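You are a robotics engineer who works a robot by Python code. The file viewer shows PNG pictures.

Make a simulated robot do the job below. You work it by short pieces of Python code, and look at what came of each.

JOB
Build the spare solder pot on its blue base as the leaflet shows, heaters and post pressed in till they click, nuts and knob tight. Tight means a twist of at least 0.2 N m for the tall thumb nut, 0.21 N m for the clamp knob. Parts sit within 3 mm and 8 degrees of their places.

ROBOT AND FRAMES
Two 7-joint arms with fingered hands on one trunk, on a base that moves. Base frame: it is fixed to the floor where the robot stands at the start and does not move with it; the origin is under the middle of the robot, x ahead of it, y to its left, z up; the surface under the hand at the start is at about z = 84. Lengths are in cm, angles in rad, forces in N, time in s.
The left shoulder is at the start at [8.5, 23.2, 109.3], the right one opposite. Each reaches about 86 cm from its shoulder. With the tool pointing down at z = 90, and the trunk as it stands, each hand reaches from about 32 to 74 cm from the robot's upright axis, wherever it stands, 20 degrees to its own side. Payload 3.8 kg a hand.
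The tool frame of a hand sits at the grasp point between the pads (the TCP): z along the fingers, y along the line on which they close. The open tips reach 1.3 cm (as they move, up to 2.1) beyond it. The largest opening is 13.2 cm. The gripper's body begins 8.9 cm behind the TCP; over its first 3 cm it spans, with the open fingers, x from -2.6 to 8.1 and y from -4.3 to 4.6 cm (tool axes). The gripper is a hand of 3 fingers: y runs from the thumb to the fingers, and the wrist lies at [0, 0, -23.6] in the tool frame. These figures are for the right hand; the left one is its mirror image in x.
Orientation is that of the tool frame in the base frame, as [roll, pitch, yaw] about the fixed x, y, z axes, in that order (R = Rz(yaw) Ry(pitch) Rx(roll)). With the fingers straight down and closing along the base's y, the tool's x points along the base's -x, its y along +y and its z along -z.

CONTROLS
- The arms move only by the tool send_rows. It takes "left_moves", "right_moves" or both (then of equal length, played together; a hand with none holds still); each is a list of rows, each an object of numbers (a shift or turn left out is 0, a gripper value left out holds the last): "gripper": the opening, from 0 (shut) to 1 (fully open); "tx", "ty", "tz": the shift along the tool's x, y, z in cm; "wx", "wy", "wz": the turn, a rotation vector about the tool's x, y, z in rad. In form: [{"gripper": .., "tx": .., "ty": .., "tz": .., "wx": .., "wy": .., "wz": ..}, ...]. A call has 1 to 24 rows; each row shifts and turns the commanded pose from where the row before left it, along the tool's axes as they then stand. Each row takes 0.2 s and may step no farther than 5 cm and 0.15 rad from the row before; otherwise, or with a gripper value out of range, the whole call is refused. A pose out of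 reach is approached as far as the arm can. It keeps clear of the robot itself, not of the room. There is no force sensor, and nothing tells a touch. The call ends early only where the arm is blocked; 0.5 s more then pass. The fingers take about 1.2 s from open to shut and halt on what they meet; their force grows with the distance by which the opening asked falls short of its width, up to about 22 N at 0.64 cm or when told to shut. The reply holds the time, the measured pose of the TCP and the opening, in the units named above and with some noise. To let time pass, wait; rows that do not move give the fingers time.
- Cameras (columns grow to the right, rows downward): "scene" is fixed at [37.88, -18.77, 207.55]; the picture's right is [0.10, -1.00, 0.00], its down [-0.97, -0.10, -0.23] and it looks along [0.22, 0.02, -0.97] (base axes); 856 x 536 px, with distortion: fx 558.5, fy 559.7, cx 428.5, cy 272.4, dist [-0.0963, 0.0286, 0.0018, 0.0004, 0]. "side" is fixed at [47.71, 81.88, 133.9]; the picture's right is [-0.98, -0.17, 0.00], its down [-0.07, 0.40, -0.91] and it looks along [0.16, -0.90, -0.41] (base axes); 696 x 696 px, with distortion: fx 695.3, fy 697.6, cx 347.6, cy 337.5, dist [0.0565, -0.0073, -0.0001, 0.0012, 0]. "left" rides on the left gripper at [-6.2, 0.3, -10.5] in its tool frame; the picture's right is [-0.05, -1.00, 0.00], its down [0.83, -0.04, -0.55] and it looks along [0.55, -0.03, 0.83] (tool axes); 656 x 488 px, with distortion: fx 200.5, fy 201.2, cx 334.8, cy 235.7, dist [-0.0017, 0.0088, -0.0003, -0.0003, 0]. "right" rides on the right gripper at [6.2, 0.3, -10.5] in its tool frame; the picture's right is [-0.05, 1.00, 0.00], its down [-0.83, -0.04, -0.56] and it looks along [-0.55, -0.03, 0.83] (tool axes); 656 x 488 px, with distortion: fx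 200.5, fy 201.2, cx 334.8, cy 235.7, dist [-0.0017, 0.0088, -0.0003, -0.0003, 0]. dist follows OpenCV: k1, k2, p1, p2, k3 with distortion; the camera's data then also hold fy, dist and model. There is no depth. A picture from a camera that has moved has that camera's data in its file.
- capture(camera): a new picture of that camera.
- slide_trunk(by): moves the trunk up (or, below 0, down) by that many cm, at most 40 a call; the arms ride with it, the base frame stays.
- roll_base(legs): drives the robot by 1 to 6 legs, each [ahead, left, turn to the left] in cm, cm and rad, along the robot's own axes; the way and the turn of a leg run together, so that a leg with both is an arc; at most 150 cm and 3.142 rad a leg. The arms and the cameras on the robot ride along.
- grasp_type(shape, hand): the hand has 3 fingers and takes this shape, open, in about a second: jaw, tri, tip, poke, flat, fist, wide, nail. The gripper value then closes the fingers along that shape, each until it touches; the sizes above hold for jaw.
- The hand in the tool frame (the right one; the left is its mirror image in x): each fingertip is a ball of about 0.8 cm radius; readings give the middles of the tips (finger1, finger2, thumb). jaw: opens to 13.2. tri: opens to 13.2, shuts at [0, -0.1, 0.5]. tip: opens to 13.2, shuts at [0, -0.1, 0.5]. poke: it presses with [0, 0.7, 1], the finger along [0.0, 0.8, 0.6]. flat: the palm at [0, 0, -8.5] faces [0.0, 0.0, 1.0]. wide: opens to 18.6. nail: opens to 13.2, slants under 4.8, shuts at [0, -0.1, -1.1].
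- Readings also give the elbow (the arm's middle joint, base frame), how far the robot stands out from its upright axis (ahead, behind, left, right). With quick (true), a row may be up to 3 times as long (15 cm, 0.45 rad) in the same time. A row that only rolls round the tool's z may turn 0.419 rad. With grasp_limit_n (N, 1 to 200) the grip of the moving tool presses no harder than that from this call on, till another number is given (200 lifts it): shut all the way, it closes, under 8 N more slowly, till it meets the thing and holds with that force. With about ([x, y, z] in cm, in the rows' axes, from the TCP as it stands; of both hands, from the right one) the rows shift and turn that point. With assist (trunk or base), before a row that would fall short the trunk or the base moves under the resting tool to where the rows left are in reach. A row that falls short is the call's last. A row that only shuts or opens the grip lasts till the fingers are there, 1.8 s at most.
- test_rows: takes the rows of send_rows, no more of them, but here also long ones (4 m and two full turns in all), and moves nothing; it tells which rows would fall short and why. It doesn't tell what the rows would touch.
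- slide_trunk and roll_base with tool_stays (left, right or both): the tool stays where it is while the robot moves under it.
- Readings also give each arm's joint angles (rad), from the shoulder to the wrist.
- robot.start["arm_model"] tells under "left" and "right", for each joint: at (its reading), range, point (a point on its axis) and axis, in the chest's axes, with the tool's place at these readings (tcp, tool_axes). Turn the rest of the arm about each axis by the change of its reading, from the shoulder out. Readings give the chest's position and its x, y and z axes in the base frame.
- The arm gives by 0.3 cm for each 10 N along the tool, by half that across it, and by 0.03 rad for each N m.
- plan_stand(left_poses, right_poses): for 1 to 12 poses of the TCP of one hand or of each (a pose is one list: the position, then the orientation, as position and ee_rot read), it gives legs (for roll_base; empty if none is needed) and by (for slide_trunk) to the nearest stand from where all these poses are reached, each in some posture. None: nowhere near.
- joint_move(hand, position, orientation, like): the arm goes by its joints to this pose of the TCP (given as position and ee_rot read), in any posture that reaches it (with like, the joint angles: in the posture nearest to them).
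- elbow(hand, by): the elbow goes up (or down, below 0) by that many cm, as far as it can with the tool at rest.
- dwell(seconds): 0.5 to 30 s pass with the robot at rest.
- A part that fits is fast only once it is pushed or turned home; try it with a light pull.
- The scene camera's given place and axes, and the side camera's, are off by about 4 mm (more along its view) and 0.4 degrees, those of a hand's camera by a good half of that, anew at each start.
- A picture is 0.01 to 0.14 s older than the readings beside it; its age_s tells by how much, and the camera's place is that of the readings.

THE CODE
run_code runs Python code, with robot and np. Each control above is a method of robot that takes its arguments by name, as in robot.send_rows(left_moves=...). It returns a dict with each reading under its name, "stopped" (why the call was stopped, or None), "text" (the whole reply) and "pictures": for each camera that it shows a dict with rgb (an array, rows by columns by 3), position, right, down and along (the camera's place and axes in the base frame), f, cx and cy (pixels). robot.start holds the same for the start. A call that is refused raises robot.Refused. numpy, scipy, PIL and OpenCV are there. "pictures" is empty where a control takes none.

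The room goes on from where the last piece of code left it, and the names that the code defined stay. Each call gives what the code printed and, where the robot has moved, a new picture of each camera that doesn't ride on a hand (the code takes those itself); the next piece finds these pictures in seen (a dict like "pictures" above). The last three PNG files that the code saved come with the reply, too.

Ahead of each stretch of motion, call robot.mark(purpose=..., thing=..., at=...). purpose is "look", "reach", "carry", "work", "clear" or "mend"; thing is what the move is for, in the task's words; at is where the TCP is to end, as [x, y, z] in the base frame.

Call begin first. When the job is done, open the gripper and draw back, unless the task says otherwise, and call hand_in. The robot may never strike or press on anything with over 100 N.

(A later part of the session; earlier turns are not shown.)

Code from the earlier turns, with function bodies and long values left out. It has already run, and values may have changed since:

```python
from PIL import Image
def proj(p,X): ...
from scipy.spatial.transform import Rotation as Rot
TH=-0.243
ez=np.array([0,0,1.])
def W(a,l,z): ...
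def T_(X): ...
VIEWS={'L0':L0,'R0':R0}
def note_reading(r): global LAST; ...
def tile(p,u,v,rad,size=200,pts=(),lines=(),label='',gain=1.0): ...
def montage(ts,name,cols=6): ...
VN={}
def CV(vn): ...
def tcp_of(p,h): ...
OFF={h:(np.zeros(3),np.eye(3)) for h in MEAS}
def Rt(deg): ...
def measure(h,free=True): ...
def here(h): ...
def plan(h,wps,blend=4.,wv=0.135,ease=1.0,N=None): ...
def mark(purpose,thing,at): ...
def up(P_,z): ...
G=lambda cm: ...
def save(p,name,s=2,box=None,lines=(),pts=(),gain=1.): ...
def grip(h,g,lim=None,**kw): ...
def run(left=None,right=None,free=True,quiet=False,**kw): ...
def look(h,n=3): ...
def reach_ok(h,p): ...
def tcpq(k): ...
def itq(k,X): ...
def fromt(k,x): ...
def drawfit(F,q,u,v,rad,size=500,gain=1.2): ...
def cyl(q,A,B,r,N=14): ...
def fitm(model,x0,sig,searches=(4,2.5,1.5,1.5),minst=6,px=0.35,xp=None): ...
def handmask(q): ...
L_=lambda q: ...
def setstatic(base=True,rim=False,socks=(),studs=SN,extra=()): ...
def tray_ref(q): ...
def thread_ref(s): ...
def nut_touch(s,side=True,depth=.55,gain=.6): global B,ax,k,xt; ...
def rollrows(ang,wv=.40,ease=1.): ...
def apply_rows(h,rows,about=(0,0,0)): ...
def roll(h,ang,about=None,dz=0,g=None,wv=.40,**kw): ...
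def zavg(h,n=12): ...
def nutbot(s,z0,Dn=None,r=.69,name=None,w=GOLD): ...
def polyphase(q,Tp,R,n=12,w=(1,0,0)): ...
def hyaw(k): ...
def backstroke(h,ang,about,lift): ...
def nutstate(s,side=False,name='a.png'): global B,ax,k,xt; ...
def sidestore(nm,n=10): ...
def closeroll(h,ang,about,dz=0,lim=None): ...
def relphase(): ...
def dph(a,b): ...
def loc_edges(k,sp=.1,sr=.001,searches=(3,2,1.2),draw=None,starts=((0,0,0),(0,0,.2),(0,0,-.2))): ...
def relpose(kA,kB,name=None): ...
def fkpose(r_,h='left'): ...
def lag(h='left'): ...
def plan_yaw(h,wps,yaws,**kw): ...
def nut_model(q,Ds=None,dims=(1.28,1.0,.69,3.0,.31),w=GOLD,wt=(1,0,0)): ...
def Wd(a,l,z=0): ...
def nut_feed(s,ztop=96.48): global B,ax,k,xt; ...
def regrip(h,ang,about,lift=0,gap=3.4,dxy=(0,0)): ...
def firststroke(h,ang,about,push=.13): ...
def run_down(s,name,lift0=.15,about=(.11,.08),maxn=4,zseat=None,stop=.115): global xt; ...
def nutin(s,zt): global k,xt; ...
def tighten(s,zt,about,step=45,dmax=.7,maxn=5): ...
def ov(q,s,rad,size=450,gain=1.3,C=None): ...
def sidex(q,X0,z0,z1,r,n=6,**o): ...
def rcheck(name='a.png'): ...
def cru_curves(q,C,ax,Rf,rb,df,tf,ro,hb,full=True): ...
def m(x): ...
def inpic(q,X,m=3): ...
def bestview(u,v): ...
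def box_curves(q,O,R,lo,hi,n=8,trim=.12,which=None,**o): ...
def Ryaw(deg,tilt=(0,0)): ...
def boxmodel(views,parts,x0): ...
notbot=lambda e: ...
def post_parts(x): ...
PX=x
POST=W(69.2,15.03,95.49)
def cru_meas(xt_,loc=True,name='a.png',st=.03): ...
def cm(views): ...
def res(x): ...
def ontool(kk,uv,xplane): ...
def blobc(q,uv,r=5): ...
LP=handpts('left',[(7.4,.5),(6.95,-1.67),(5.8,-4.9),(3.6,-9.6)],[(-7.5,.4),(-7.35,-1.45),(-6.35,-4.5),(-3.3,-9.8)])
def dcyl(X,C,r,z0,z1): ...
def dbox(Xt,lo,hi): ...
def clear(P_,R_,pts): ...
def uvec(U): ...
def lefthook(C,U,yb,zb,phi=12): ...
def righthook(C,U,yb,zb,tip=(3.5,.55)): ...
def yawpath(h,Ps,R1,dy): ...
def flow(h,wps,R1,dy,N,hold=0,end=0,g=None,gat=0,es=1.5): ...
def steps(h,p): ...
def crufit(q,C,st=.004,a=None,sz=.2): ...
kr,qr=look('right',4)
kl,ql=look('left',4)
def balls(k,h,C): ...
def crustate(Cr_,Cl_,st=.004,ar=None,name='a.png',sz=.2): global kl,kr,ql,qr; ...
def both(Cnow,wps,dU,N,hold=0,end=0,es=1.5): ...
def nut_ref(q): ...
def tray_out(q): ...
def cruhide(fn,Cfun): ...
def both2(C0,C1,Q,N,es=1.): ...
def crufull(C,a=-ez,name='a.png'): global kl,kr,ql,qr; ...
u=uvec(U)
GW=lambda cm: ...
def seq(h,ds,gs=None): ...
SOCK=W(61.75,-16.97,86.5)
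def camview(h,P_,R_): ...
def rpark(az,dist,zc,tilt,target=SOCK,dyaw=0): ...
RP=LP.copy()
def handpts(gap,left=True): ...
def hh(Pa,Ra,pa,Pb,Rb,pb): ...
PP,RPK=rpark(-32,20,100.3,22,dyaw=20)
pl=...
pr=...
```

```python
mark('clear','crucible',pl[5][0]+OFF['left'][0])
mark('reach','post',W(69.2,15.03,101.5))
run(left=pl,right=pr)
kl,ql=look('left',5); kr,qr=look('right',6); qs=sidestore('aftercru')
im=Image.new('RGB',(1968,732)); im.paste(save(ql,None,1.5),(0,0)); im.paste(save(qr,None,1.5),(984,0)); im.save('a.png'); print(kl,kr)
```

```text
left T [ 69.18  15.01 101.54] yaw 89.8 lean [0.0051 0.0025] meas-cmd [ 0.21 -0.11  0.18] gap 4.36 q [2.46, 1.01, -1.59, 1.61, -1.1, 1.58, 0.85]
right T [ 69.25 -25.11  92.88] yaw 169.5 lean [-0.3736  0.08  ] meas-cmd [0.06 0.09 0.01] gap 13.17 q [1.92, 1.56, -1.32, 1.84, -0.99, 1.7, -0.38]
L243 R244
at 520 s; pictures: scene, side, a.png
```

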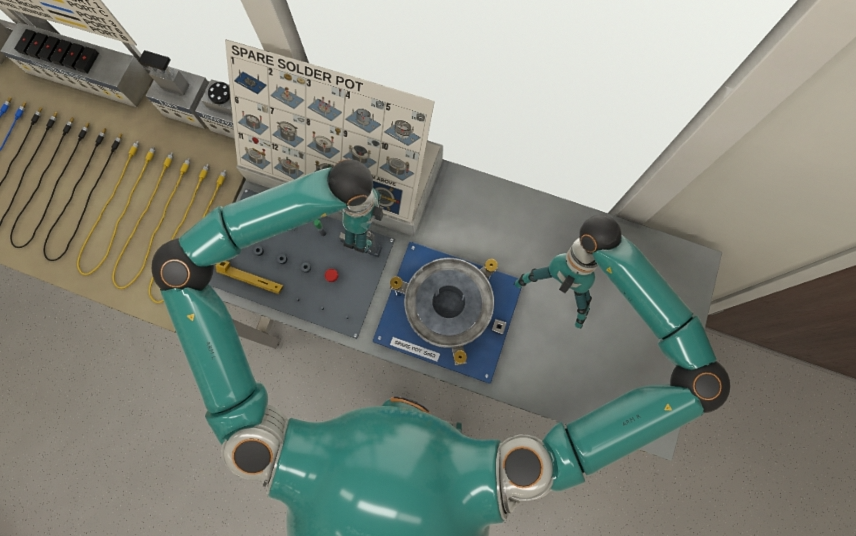

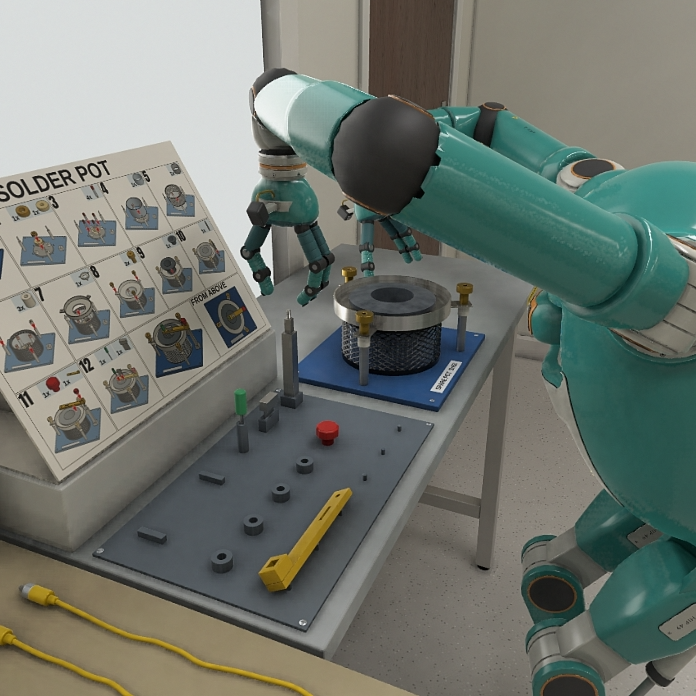

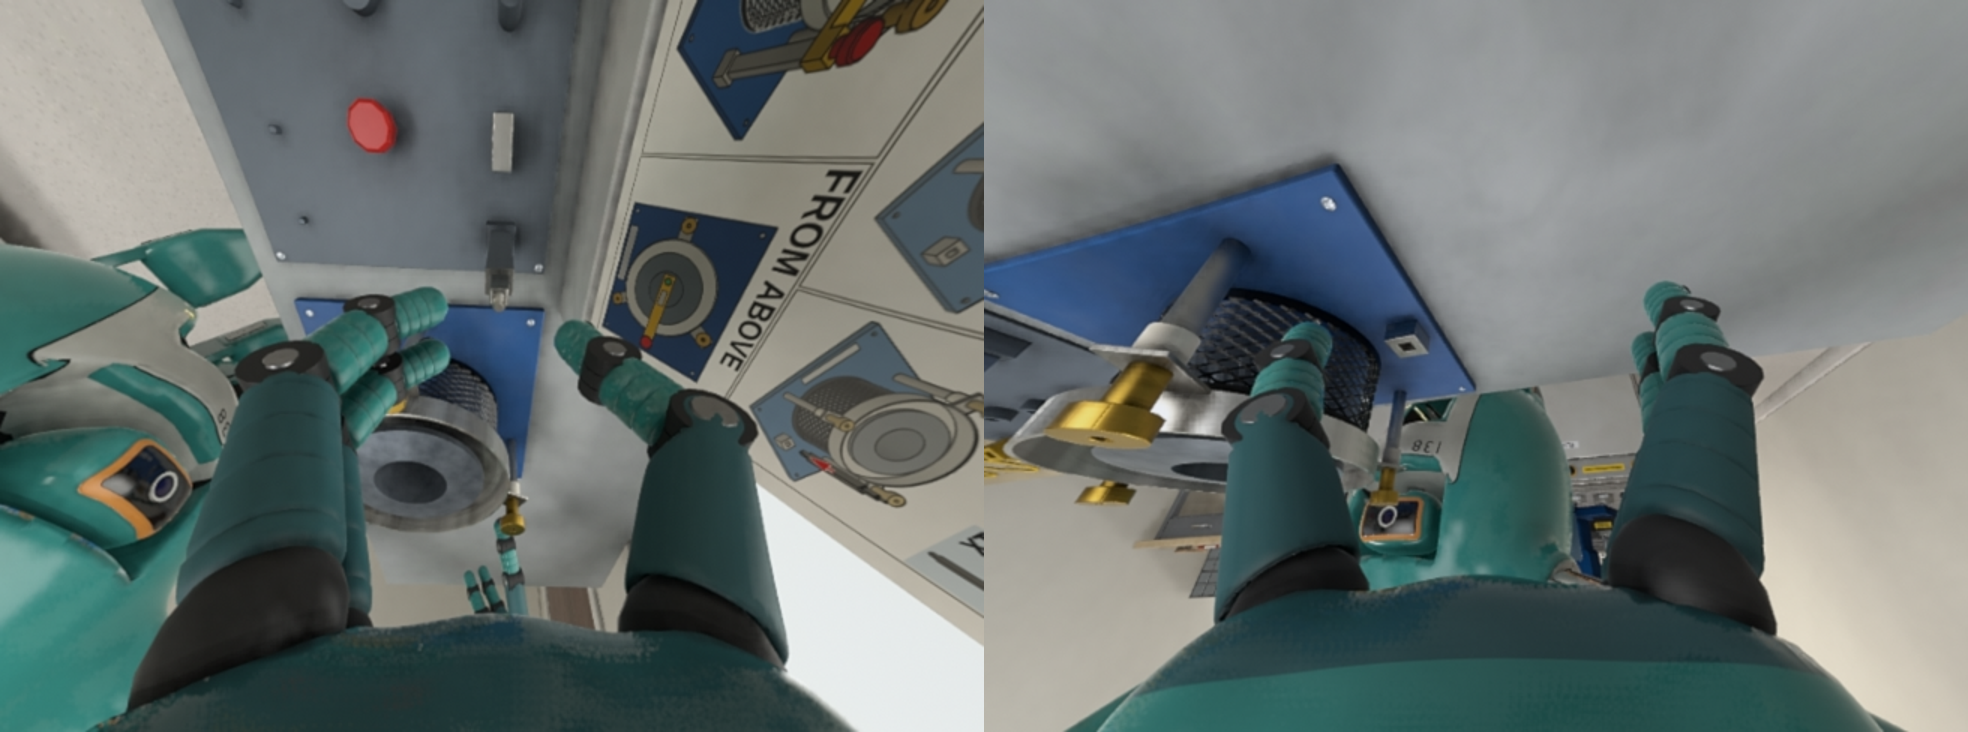

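```python
setstatic(True,False,[],['stB','stF'],[])
qr=loc_edges(kr,draw='b.png')
setstatic(True,False,[],[],[])
m=boxmodel([ql],post_parts,PX); F=fitm(m,PX,[.2,.2,1.5,.005,.03,.005,.03,.01,.03],searches=(3,2,1.2)); print(np.round(T_(np.r_[F['x'][:2],0]),3),np.round(F['x'][2:],3),np.round(F['sd'],3)); FP=F
uv=proj(ql,up(POST,92)); uvs=proj(qr,SOCK)
montage([tile(ql,uv[0],uv[1],40,640,gain=1.5),drawfit(F,ql,uv[0],uv[1],40,640,1.5),tile(qr,uvs[0],uvs[1],25,640,gain=1.4)],'a.png',3)
for k in VIEWS:
    q=CV(k); X=SOCK; 
    if inpic(q,X[None])[0] if False else False: pass
c=[]
for k in VIEWS:
    q=CV(k); d=SOCK-q['position']; D=np.linalg.norm(d)
    if D<27 and d@q['along']>0:
        uv=proj(q,SOCK)
        if 15<uv[0]<640 and 15<uv[1]<470 and handmask(q)[int(uv[1]),int(uv[0])]==0: c.append((k,D,uv))
print([(k,round(D)) for k,D,_ in c])
montage([tile(CV(k),uv[0],uv[1],200*2.5/D*1.1,220,label=k,gain=1.2) for k,D,uv in c][:48],'c.png',8)
```

```text
loc R244 [-0.02 -0.05  0.11] [ 0.0005 -0.0002  0.0008] sd [0.03  0.031 0.025] n 52 med 0.31 sc 39
[69.092 15.207  0.   ] [-5.1000e-02  7.8200e-01  9.5478e+01  4.6400e-01  9.7558e+01  1.1750e+00
  8.5845e+01] [0.007 0.011 0.667 0.004 0.027 0.004 0.026 0.009 0.03 ]
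[('R13', 23), ('L20', 20), ('L21', 18), ('L43', 27), ('L45', 26), ('L46', 26), ('L47', 26), ('L50', 26), ('R59', 24), ('R67', 25), ('L89', 23), ('L91', 23), ('L92', 21), ('L93', 21), ('L94', 19), ('Rtmp', 27), ('R100', 22), ('R102', 22), ('L162', 22), ('L164', 22), ('L165', 24), ('L172', 22), ('L173', 22), ('L174', 22), ('L176', 22), ('L178', 21), ('L181', 21), ('L182', 21), ('L183', 21), ('L184', 21), ('L185', 21), ('L187', 25), ('L188', 23), ('L189', 21), ('L191', 22), ('R231', 26), ('R244', 24)]
at 520 s; pictures: b.png, a.png, c.png
```

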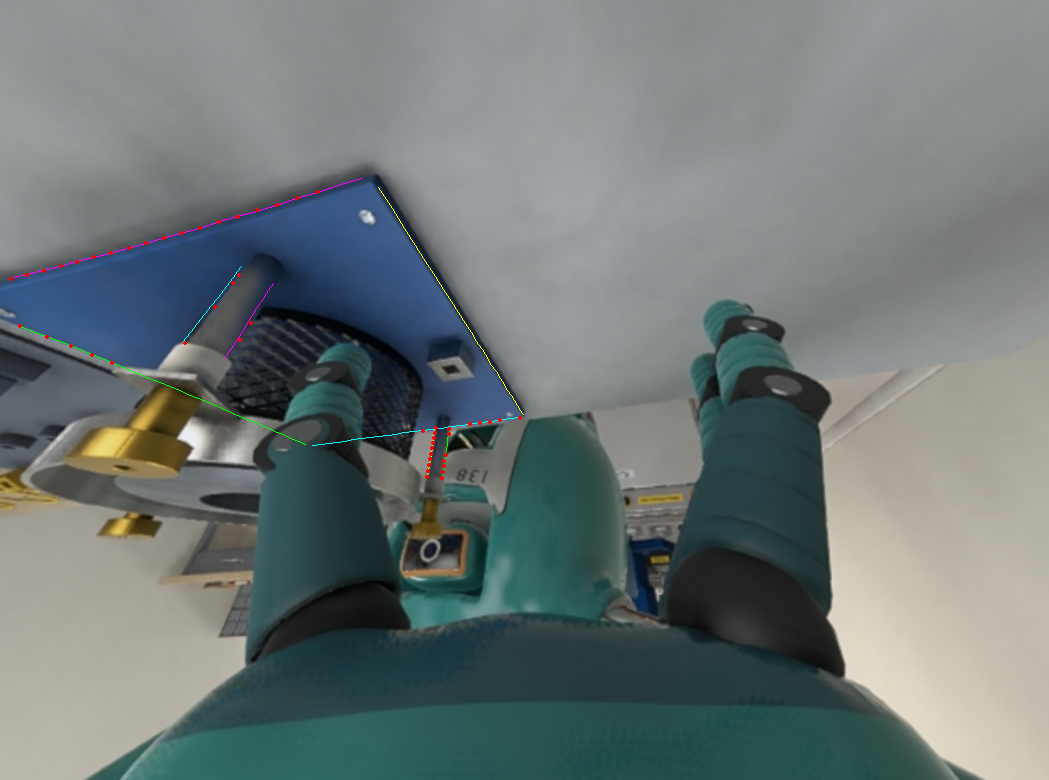

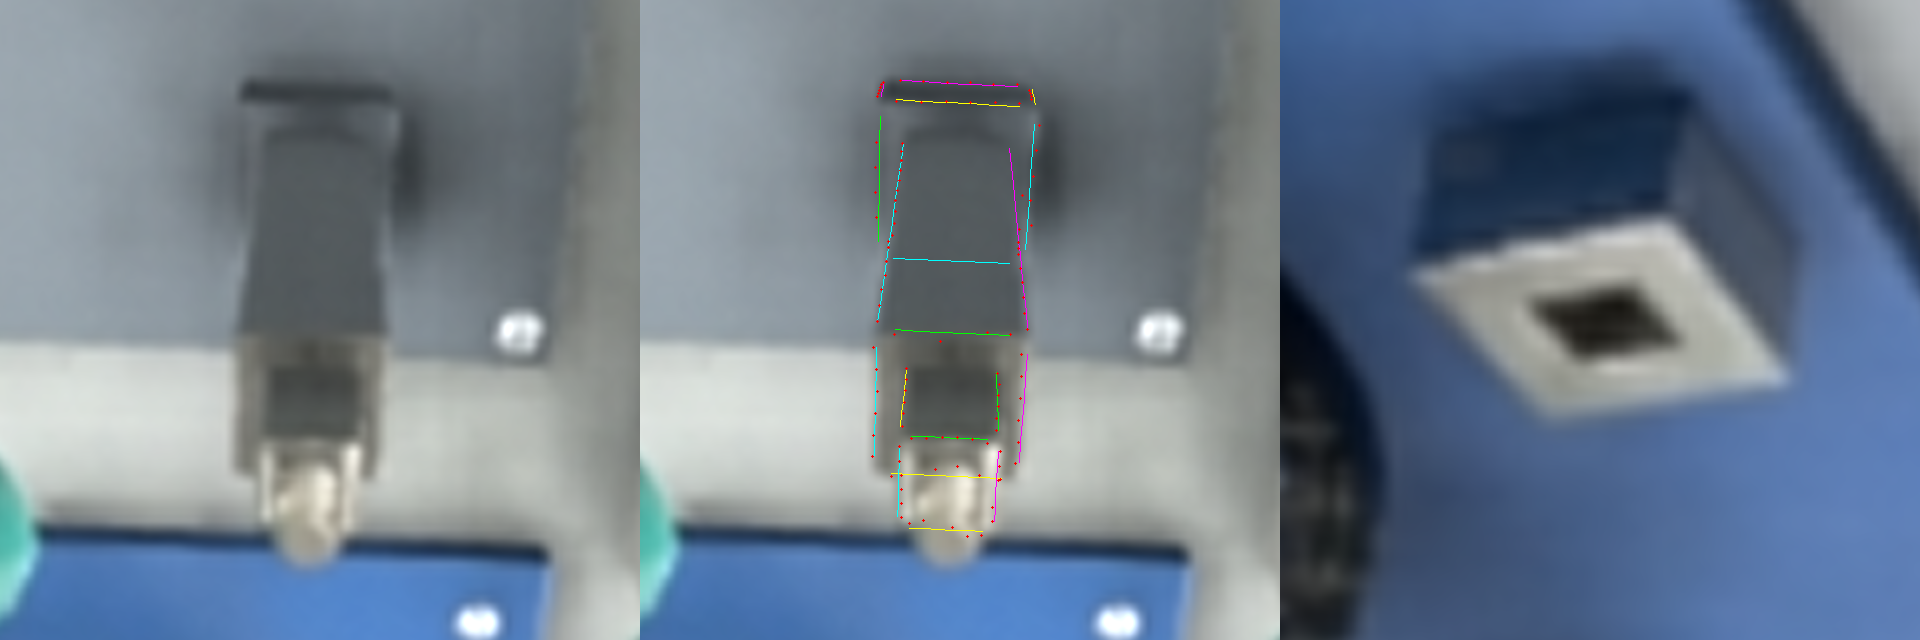

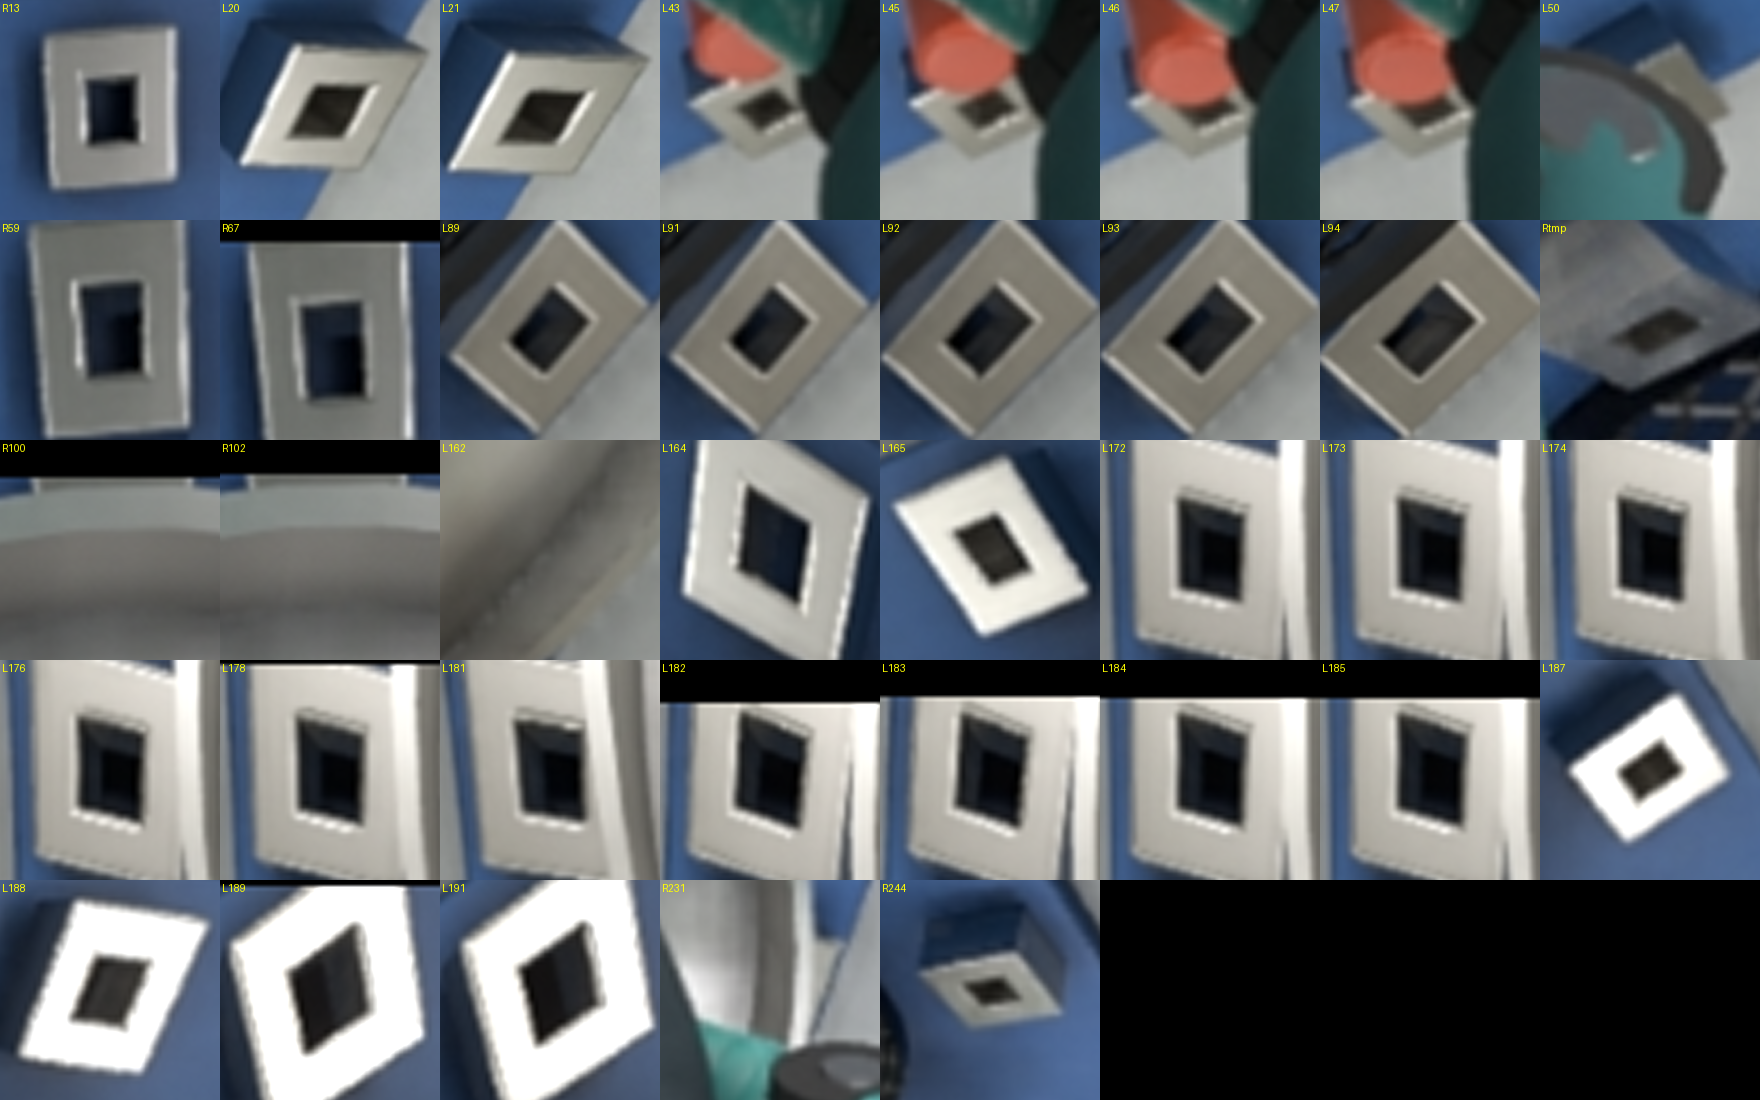

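```python
def sq(O,R,s,z,n=7,trim=.15):
    c=[]; t=np.linspace(-s+trim,s-trim,n)
    for ax_ in(0,1):
        for sg in(-1,1):
            X=np.zeros((n,3)); X[:,ax_]=t; X[:,1-ax_]=sg*s; X[:,2]=z; c.append(O+X@R.T)
    return c
def sockm(views,per=False):
    def m(x):
        c=[]
        for i,q in enumerate(views):
            O=x[:3]+(np.r_[x[7+2*i:9+2*i],0] if per else 0); R=Ryaw(x[3])
            c+=[(q,X,dict(minst=8)) for X in sq(O,R,x[4],0)]+[(q,X,dict(minst=8)) for X in sq(O,R,x[5],-x[6],5,.1)]
        return c
    return m
ks=['R13','L20','L21','R59','L89','L93','L164','L165','L187','L188','L189','R244']; vs=[CV(k) for k in ks]; print([k in VN for k in ks])
F=fitm(sockm(vs,True),np.r_[SOCK,0,1.25,.5,.07,np.zeros(2*len(vs))],[.3,.3,.3,2,.1,.1,.05]+[.06]*(2*len(vs)),searches=(3,2,1.3,1.)); x=F['x']
print(np.round(T_(x[:3]),3),np.round(x[3:7],3),np.round(F['sd'][:7],3)); print([np.round(T_(np.r_[x[7+2*i:9+2*i],0])[:2],2).tolist() for i in range(len(vs))])
SX=x[:7].copy(); SOCK=x[:3].copy(); SOCKR=SOCK+np.r_[x[-2:],0]
montage([drawfit(F,q,*proj(q,SOCK),200*2.5/np.linalg.norm(SOCK-q['position'])*1.1,320) for q in vs],'a.png',6)
```

```text
[True, True, False, True, True, True, True, True, True, True, True, True]
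[ 61.714 -16.968  86.491] [0.408 1.295 0.534 0.005] [0.019 0.018 0.026 0.132 0.003 0.002 0.007]
[[0.0, -0.0], [0.03, -0.0], [-0.11, 0.05], [0.0, -0.01], [0.01, 0.0], [0.01, 0.0], [-0.01, -0.08], [-0.02, 0.02], [0.01, 0.02], [0.04, 0.02], [0.07, -0.0], [-0.04, -0.01]]
at 520 s; pictures: a.png
```

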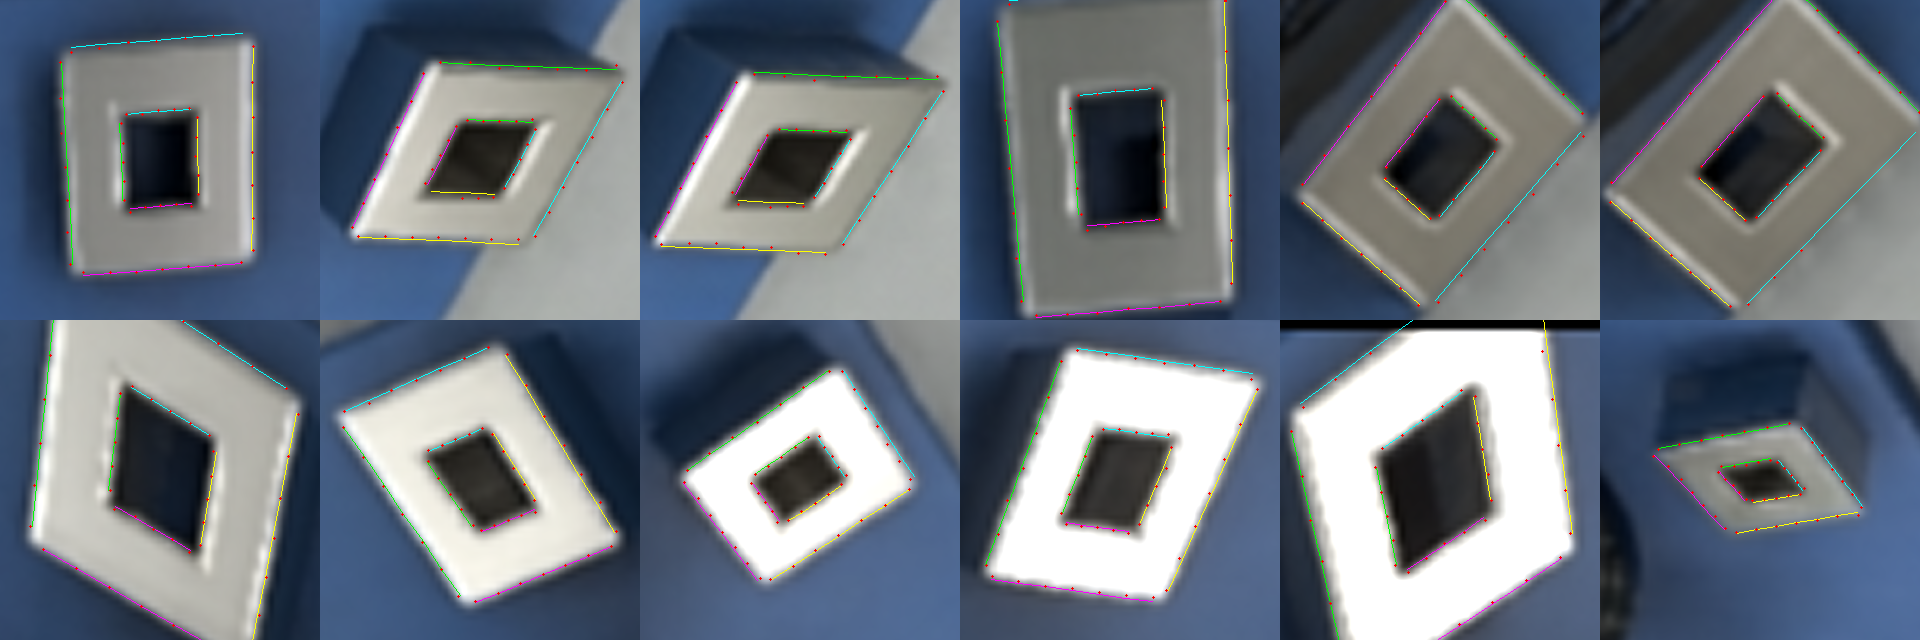

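```python
Xp=up(np.r_[FP['x'][:2],0],94.2); P_,R_=tcpq(kl); d=Xp-P_; print(np.round(T_(d),2))
mark('reach','post',Xp)
run(left=plan('left',[dict(d=np.r_[d[:2],-2.5],R=Rt(90),v=2.,b=1.),dict(d=(d[2]+2.5)*ez,v=2.)]))
kl,ql=look('left',5)
m=boxmodel([ql],post_parts,FP['x']); F=fitm(m,FP['x'],[.2,.2,1.5,.005,.05,.005,.05,.01,.03],searches=(4,3,2,1.2)); print(np.round(T_(np.r_[F['x'][:2],0]),3),np.round(F['x'][2:],3),'in tool',np.round(itq(kl,up(np.r_[F['x'][:2],0],94.2)),2)); FP2=F
uv=proj(ql,up(POST,94)); montage([tile(ql,uv[0],uv[1],110,800,gain=1.4),drawfit(F,ql,uv[0],uv[1],110,800,1.4)],'a.png')
```

```text
[-0.09  0.2  -7.34]
left T [69.07 15.17 94.07] yaw 89.9 lean [0.0041 0.0017] meas-cmd [ 0.19 -0.14  0.05] gap 4.37 q [2.34, 1.02, -1.62, 1.72, -1.2, 1.44, 0.9]
[69.142 15.082  0.   ] [ 1.554  0.782 95.455  0.462 97.596  1.177 85.845] in tool [ 0.09 -0.07 -0.13]
at 522 s; pictures: scene, side, a.png
```

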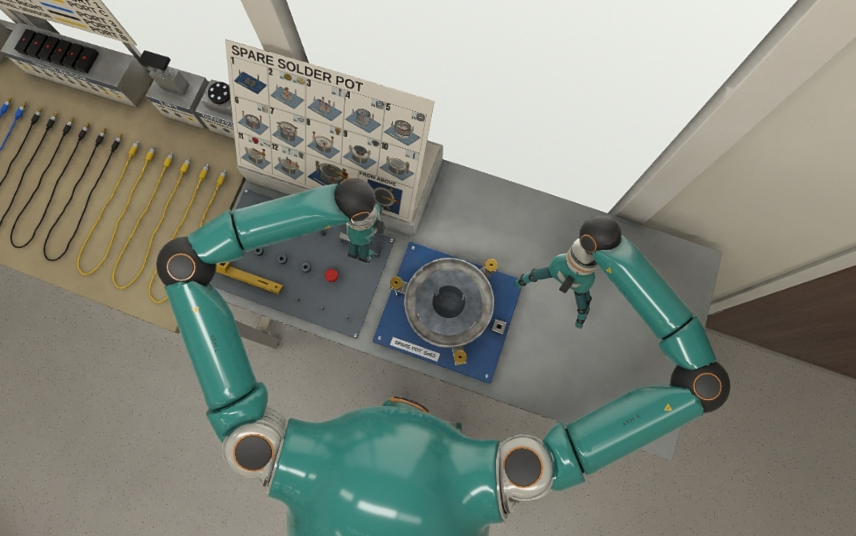

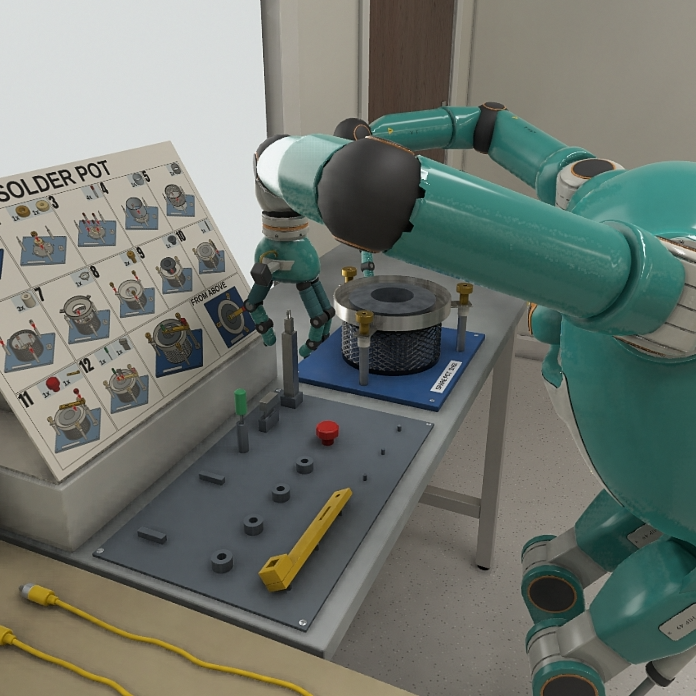

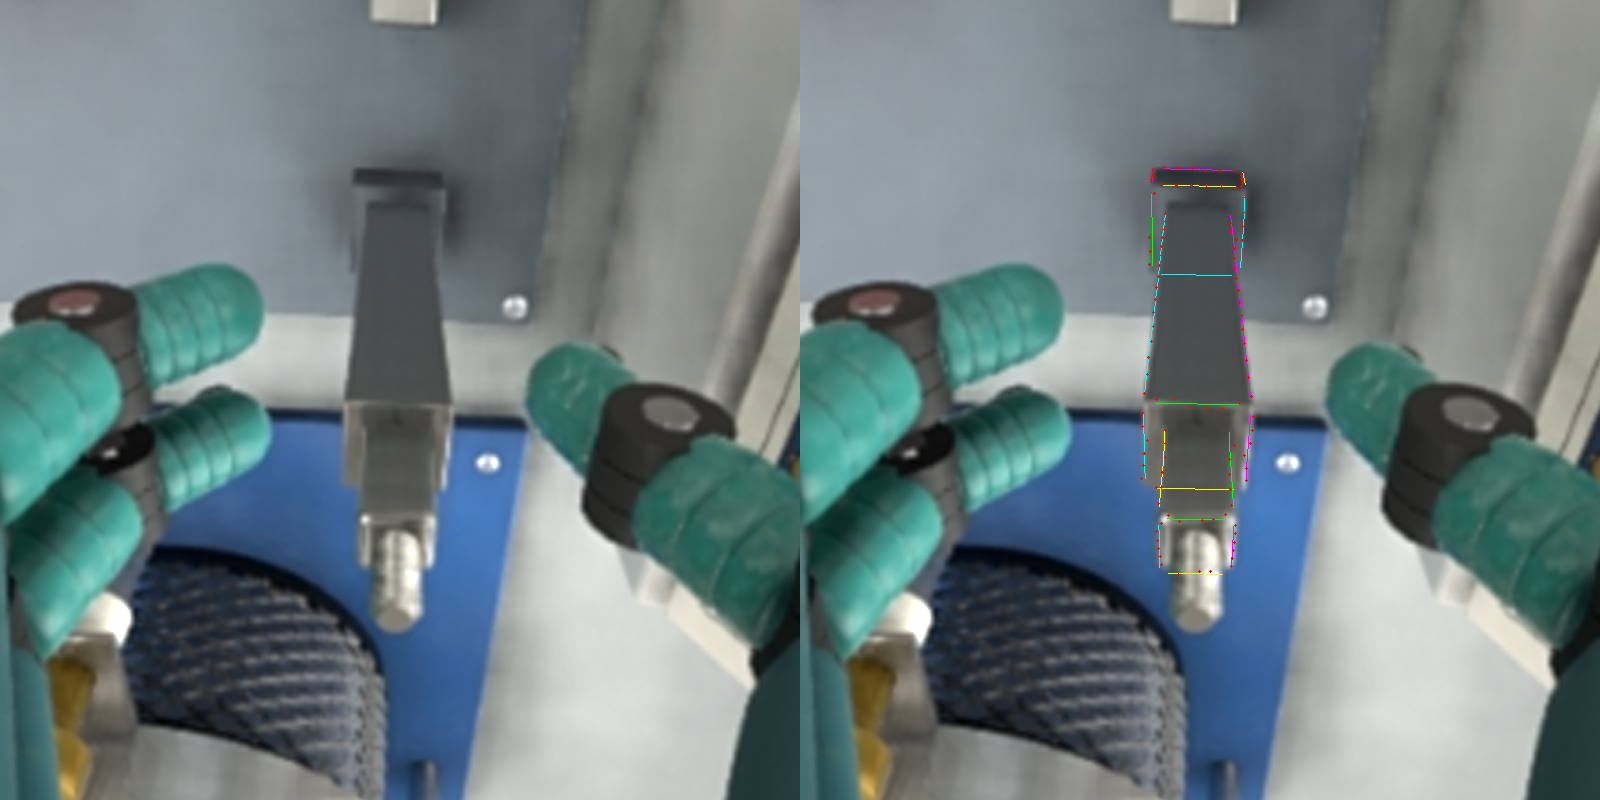

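```python
qs0=sidestore('post0'); kP0=kl
grip('left',0,lim=200)
kl,ql=look('left',5); kP1=kl
mark('carry','post',here('left')[0]+3.2*ez)
run(left=plan('left',[dict(d=3.2*ez,v=1.)]),free=True)
kl,ql=look('left',6); qs=sidestore('post1'); print(LAST['left_fingertips'])
uv=proj(ql,fromt(kl,(0,0,0))); uvs=proj(qs,up(POST,93))
montage([tile(CV(kP1),uv[0],uv[1],110,660,gain=1.4),tile(ql,uv[0],uv[1],110,660,gain=1.4),tile(qs,uvs[0],uvs[1],65,660,gain=1.4)],'a.png')
```

```text
left gap 1.0 tips [[-1.23, 0.26, 0.13], [1.15, 1.39, 0.5], [-0.03, -1.07, 0.3]]
left T [69.25 15.29 97.35] yaw 89.9 lean [0.0025 0.0011] meas-cmd [ 0.36 -0.03  0.13] gap 0.72 q [2.4, 1.02, -1.62, 1.68, -1.14, 1.5, 0.87]
[[-1.2, 0.14, 0.2], [1.15, 1.39, 0.5], [0.02, -0.92, 0.31]]
at 525 s; pictures: scene, side, a.png
```

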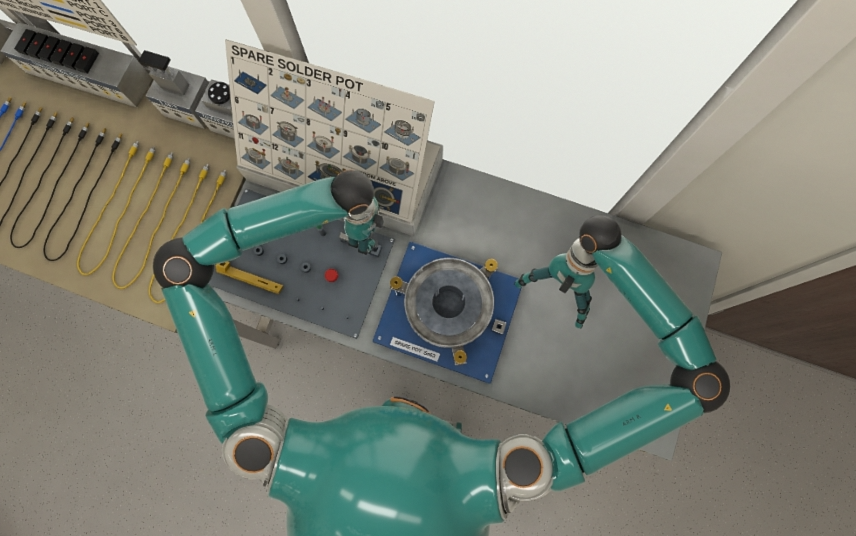

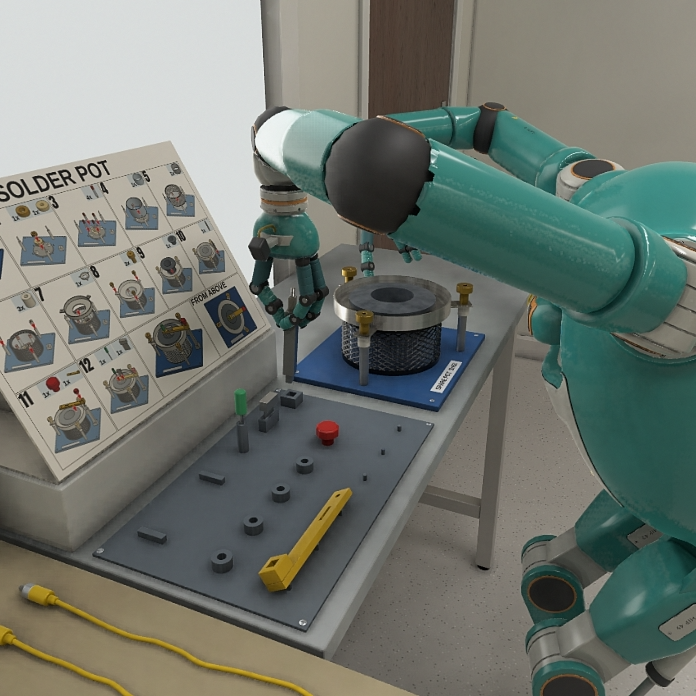

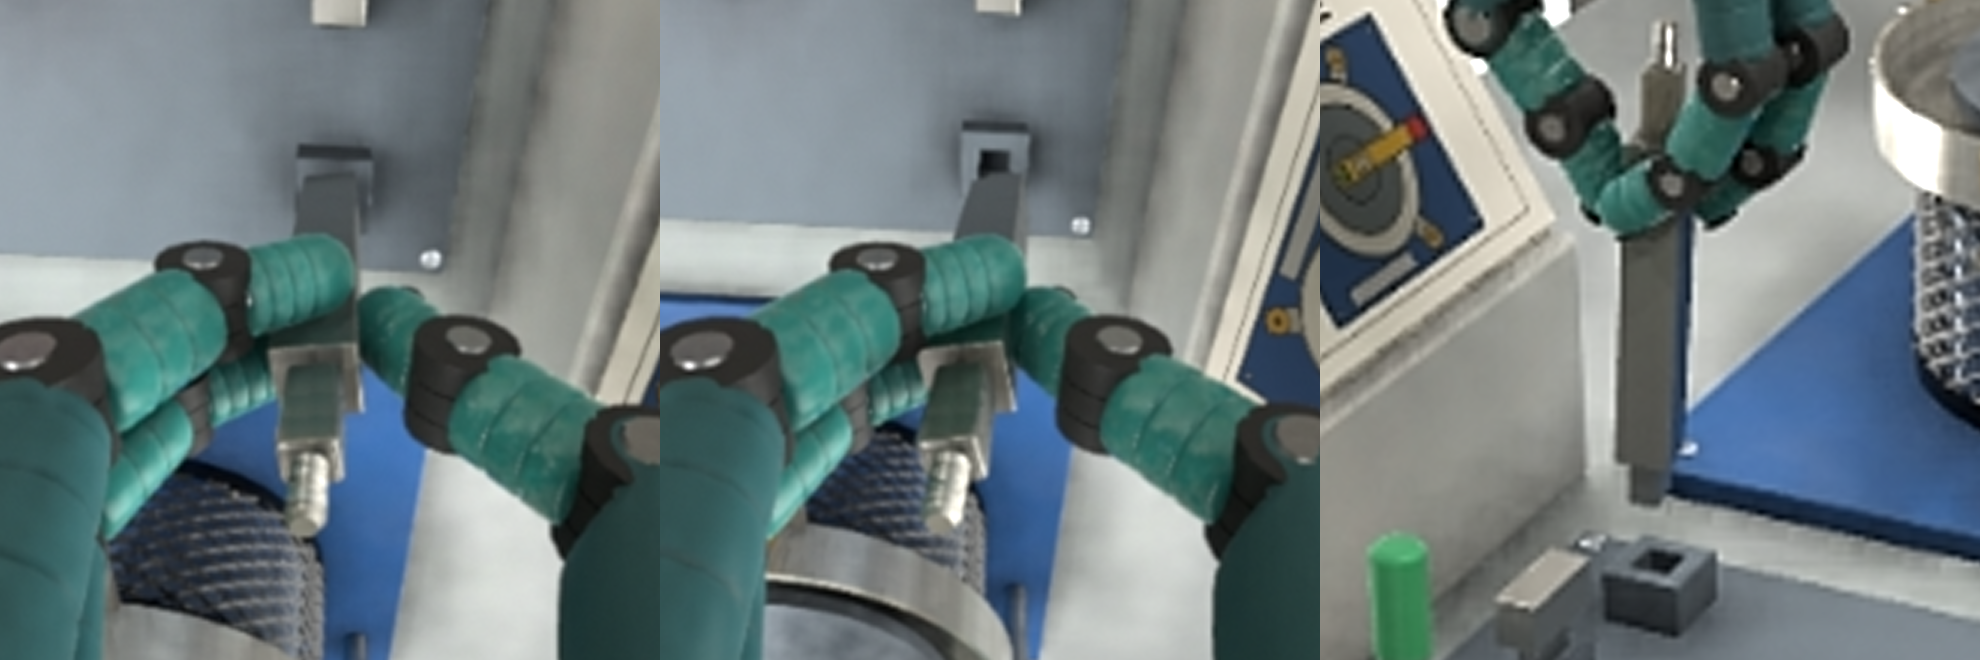

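```python
PD=dict(s1=.783,s2=.465,h2=2.08,h3=3.2,rt=.29,L=9.55,s3=.48,L3=1.25)
def postR(x): return Rot.from_rotvec([-x[5],x[4],0]).as_matrix()@Rot.from_euler('z',TH+np.radians(x[3])).as_matrix()
def post_model(views,x0,dims=False,skip={}):
    """x: shoulder centre, yaw deg, lean of the up axis (base x,y) [,L,s3,L3]; views: (q,parts)"""
    def parts(x):
        L,s3,L3=(x[6:9] if dims else (PD['L'],PD['s3'],PD['L3'])); s1,s2=PD['s1'],PD['s2']
        return dict(b=((-s1,-s1,-L),(s1,s1,-3.2),lambda e:e[0]==2,dict(n=14,minst=3)),bb=((-s1,-s1,-L),(s1,s1,0),lambda e:e[0]!=2 and e[2]==0,dict(n=5,minst=4)),
            sh=((-s1,-s1,-L),(s1,s1,0),lambda e:e[0]!=2 and e[2]==1,dict(n=6,minst=4)),t=((-s2,-s2,0),(s2,s2,PD['h2']),notbot,dict(n=6,minst=4)),
            f=((-s3,-s3,-L-L3),(s3,s3,-L-.25),lambda e:e[0]==2 or e[2]==0,dict(n=5,minst=3)))
    p0=parts(x0); sets=[{n:set(e[3] for e in box_curves(q,x0[:3],postR(x0),p0[n][0],p0[n][1]) if p0[n][2](e[3]) and not skip.get(n,lambda q,e:False)(q,e)) for n in ns if n in p0} for q,ns in views]
    def m(x):
        c=[]; p=parts(x); R=postR(x)
        for (q,ns),S_ in zip(views,sets):
            for n in S_: c+=[e[:3] for e in box_curves(q,x[:3],R,p[n][0],p[n][1],which=S_[n],**p[n][3])]
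            if 'th' in ns: c+=[(q,l,dict(minst=4)) for l in cyl(q,x[:3]+2.4*R[:,2],x[:3]+3.05*R[:,2],PD['rt'],4)]
        return c
    return m
def postshow(x,k=None):
    R=postR(x); foot=x[:3]-R[:,2]*(PD['L']+PD['L3'])
    print('shoulder',np.round(T_(x[:3]),2),'foot',np.round(T_(foot),2),'yaw %.1f'%x[3],'lean',np.round(T_(R[:,2])[:2],3),*(('in tool',np.round(itq(k,x[:3]),2),np.round(itq(k,foot),2)) if k else ()))
    return foot,R
best=None
for yw in(-12,-6,0,6,12):
    x0=np.r_[W(69.05,15.2,98.75),yw,Wd(-.045,0)[:2],9.55,.48,1.25]
    F=fitm(post_model([(ql,['b','sh','t','th']),(qs,['b','bb','f','th'])],x0,True),x0,[.3,.3,.2,6,.04,.04,.2,.04,.2],searches=(4,3,2,1.3))
    sc=sum(np.sum(np.exp(-(np.sum((proj(c[0],c[1])-E)*nr,1)[ok]/.45)**2))*wt**2 for c,(E,nr,ok,wt) in zip(F['cur'],F['dat'])); print(yw,round(sc,1),np.round(F['x'][6:],2),end=' '); postshow(F['x'],kl)
    if best is None or sc>best[0]: best=(sc,F)
F=best[1]; montage([drawfit(F,ql,uv[0],uv[1]+10,75,900,1.4),drawfit(F,qs,uvs[0],uvs[1]-10,58,900,1.4)],'a.png')
```

```text
-12 70.5 [9.33 0.47 1.36] shoulder [68.93 14.73 98.39] foot [69.52 14.86 87.6 ] yaw 11.7 lean [-0.054 -0.012] in tool [ 0.56  0.31 -1.03] [ 0.44 -0.25  9.75]
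-6 68.8 [9.32 0.47 1.36] shoulder [68.93 14.73 98.39] foot [69.51 14.86 87.6 ] yaw 11.2 lean [-0.054 -0.012] in tool [ 0.56  0.31 -1.03] [ 0.44 -0.24  9.75]
0 68.5 [9.32 0.47 1.36] shoulder [68.93 14.73 98.39] foot [69.52 14.86 87.6 ] yaw 11.4 lean [-0.054 -0.012] in tool [ 0.56  0.31 -1.03] [ 0.44 -0.25  9.75]
6 78.0 [9.6  0.48 1.39] shoulder [68.83 14.89 98.63] foot [69.58 14.76 87.86] yaw 13.9 lean [-0.069  0.013] in tool [ 0.39  0.41 -1.28] [ 0.54 -0.31  9.5 ]
12 77.9 [9.59 0.48 1.39] shoulder [68.83 14.89 98.63] foot [69.58 14.76 87.86] yaw 14.0 lean [-0.069  0.012] in tool [ 0.4   0.41 -1.28] [ 0.54 -0.31  9.5 ]
at 525 s; pictures: a.png
```

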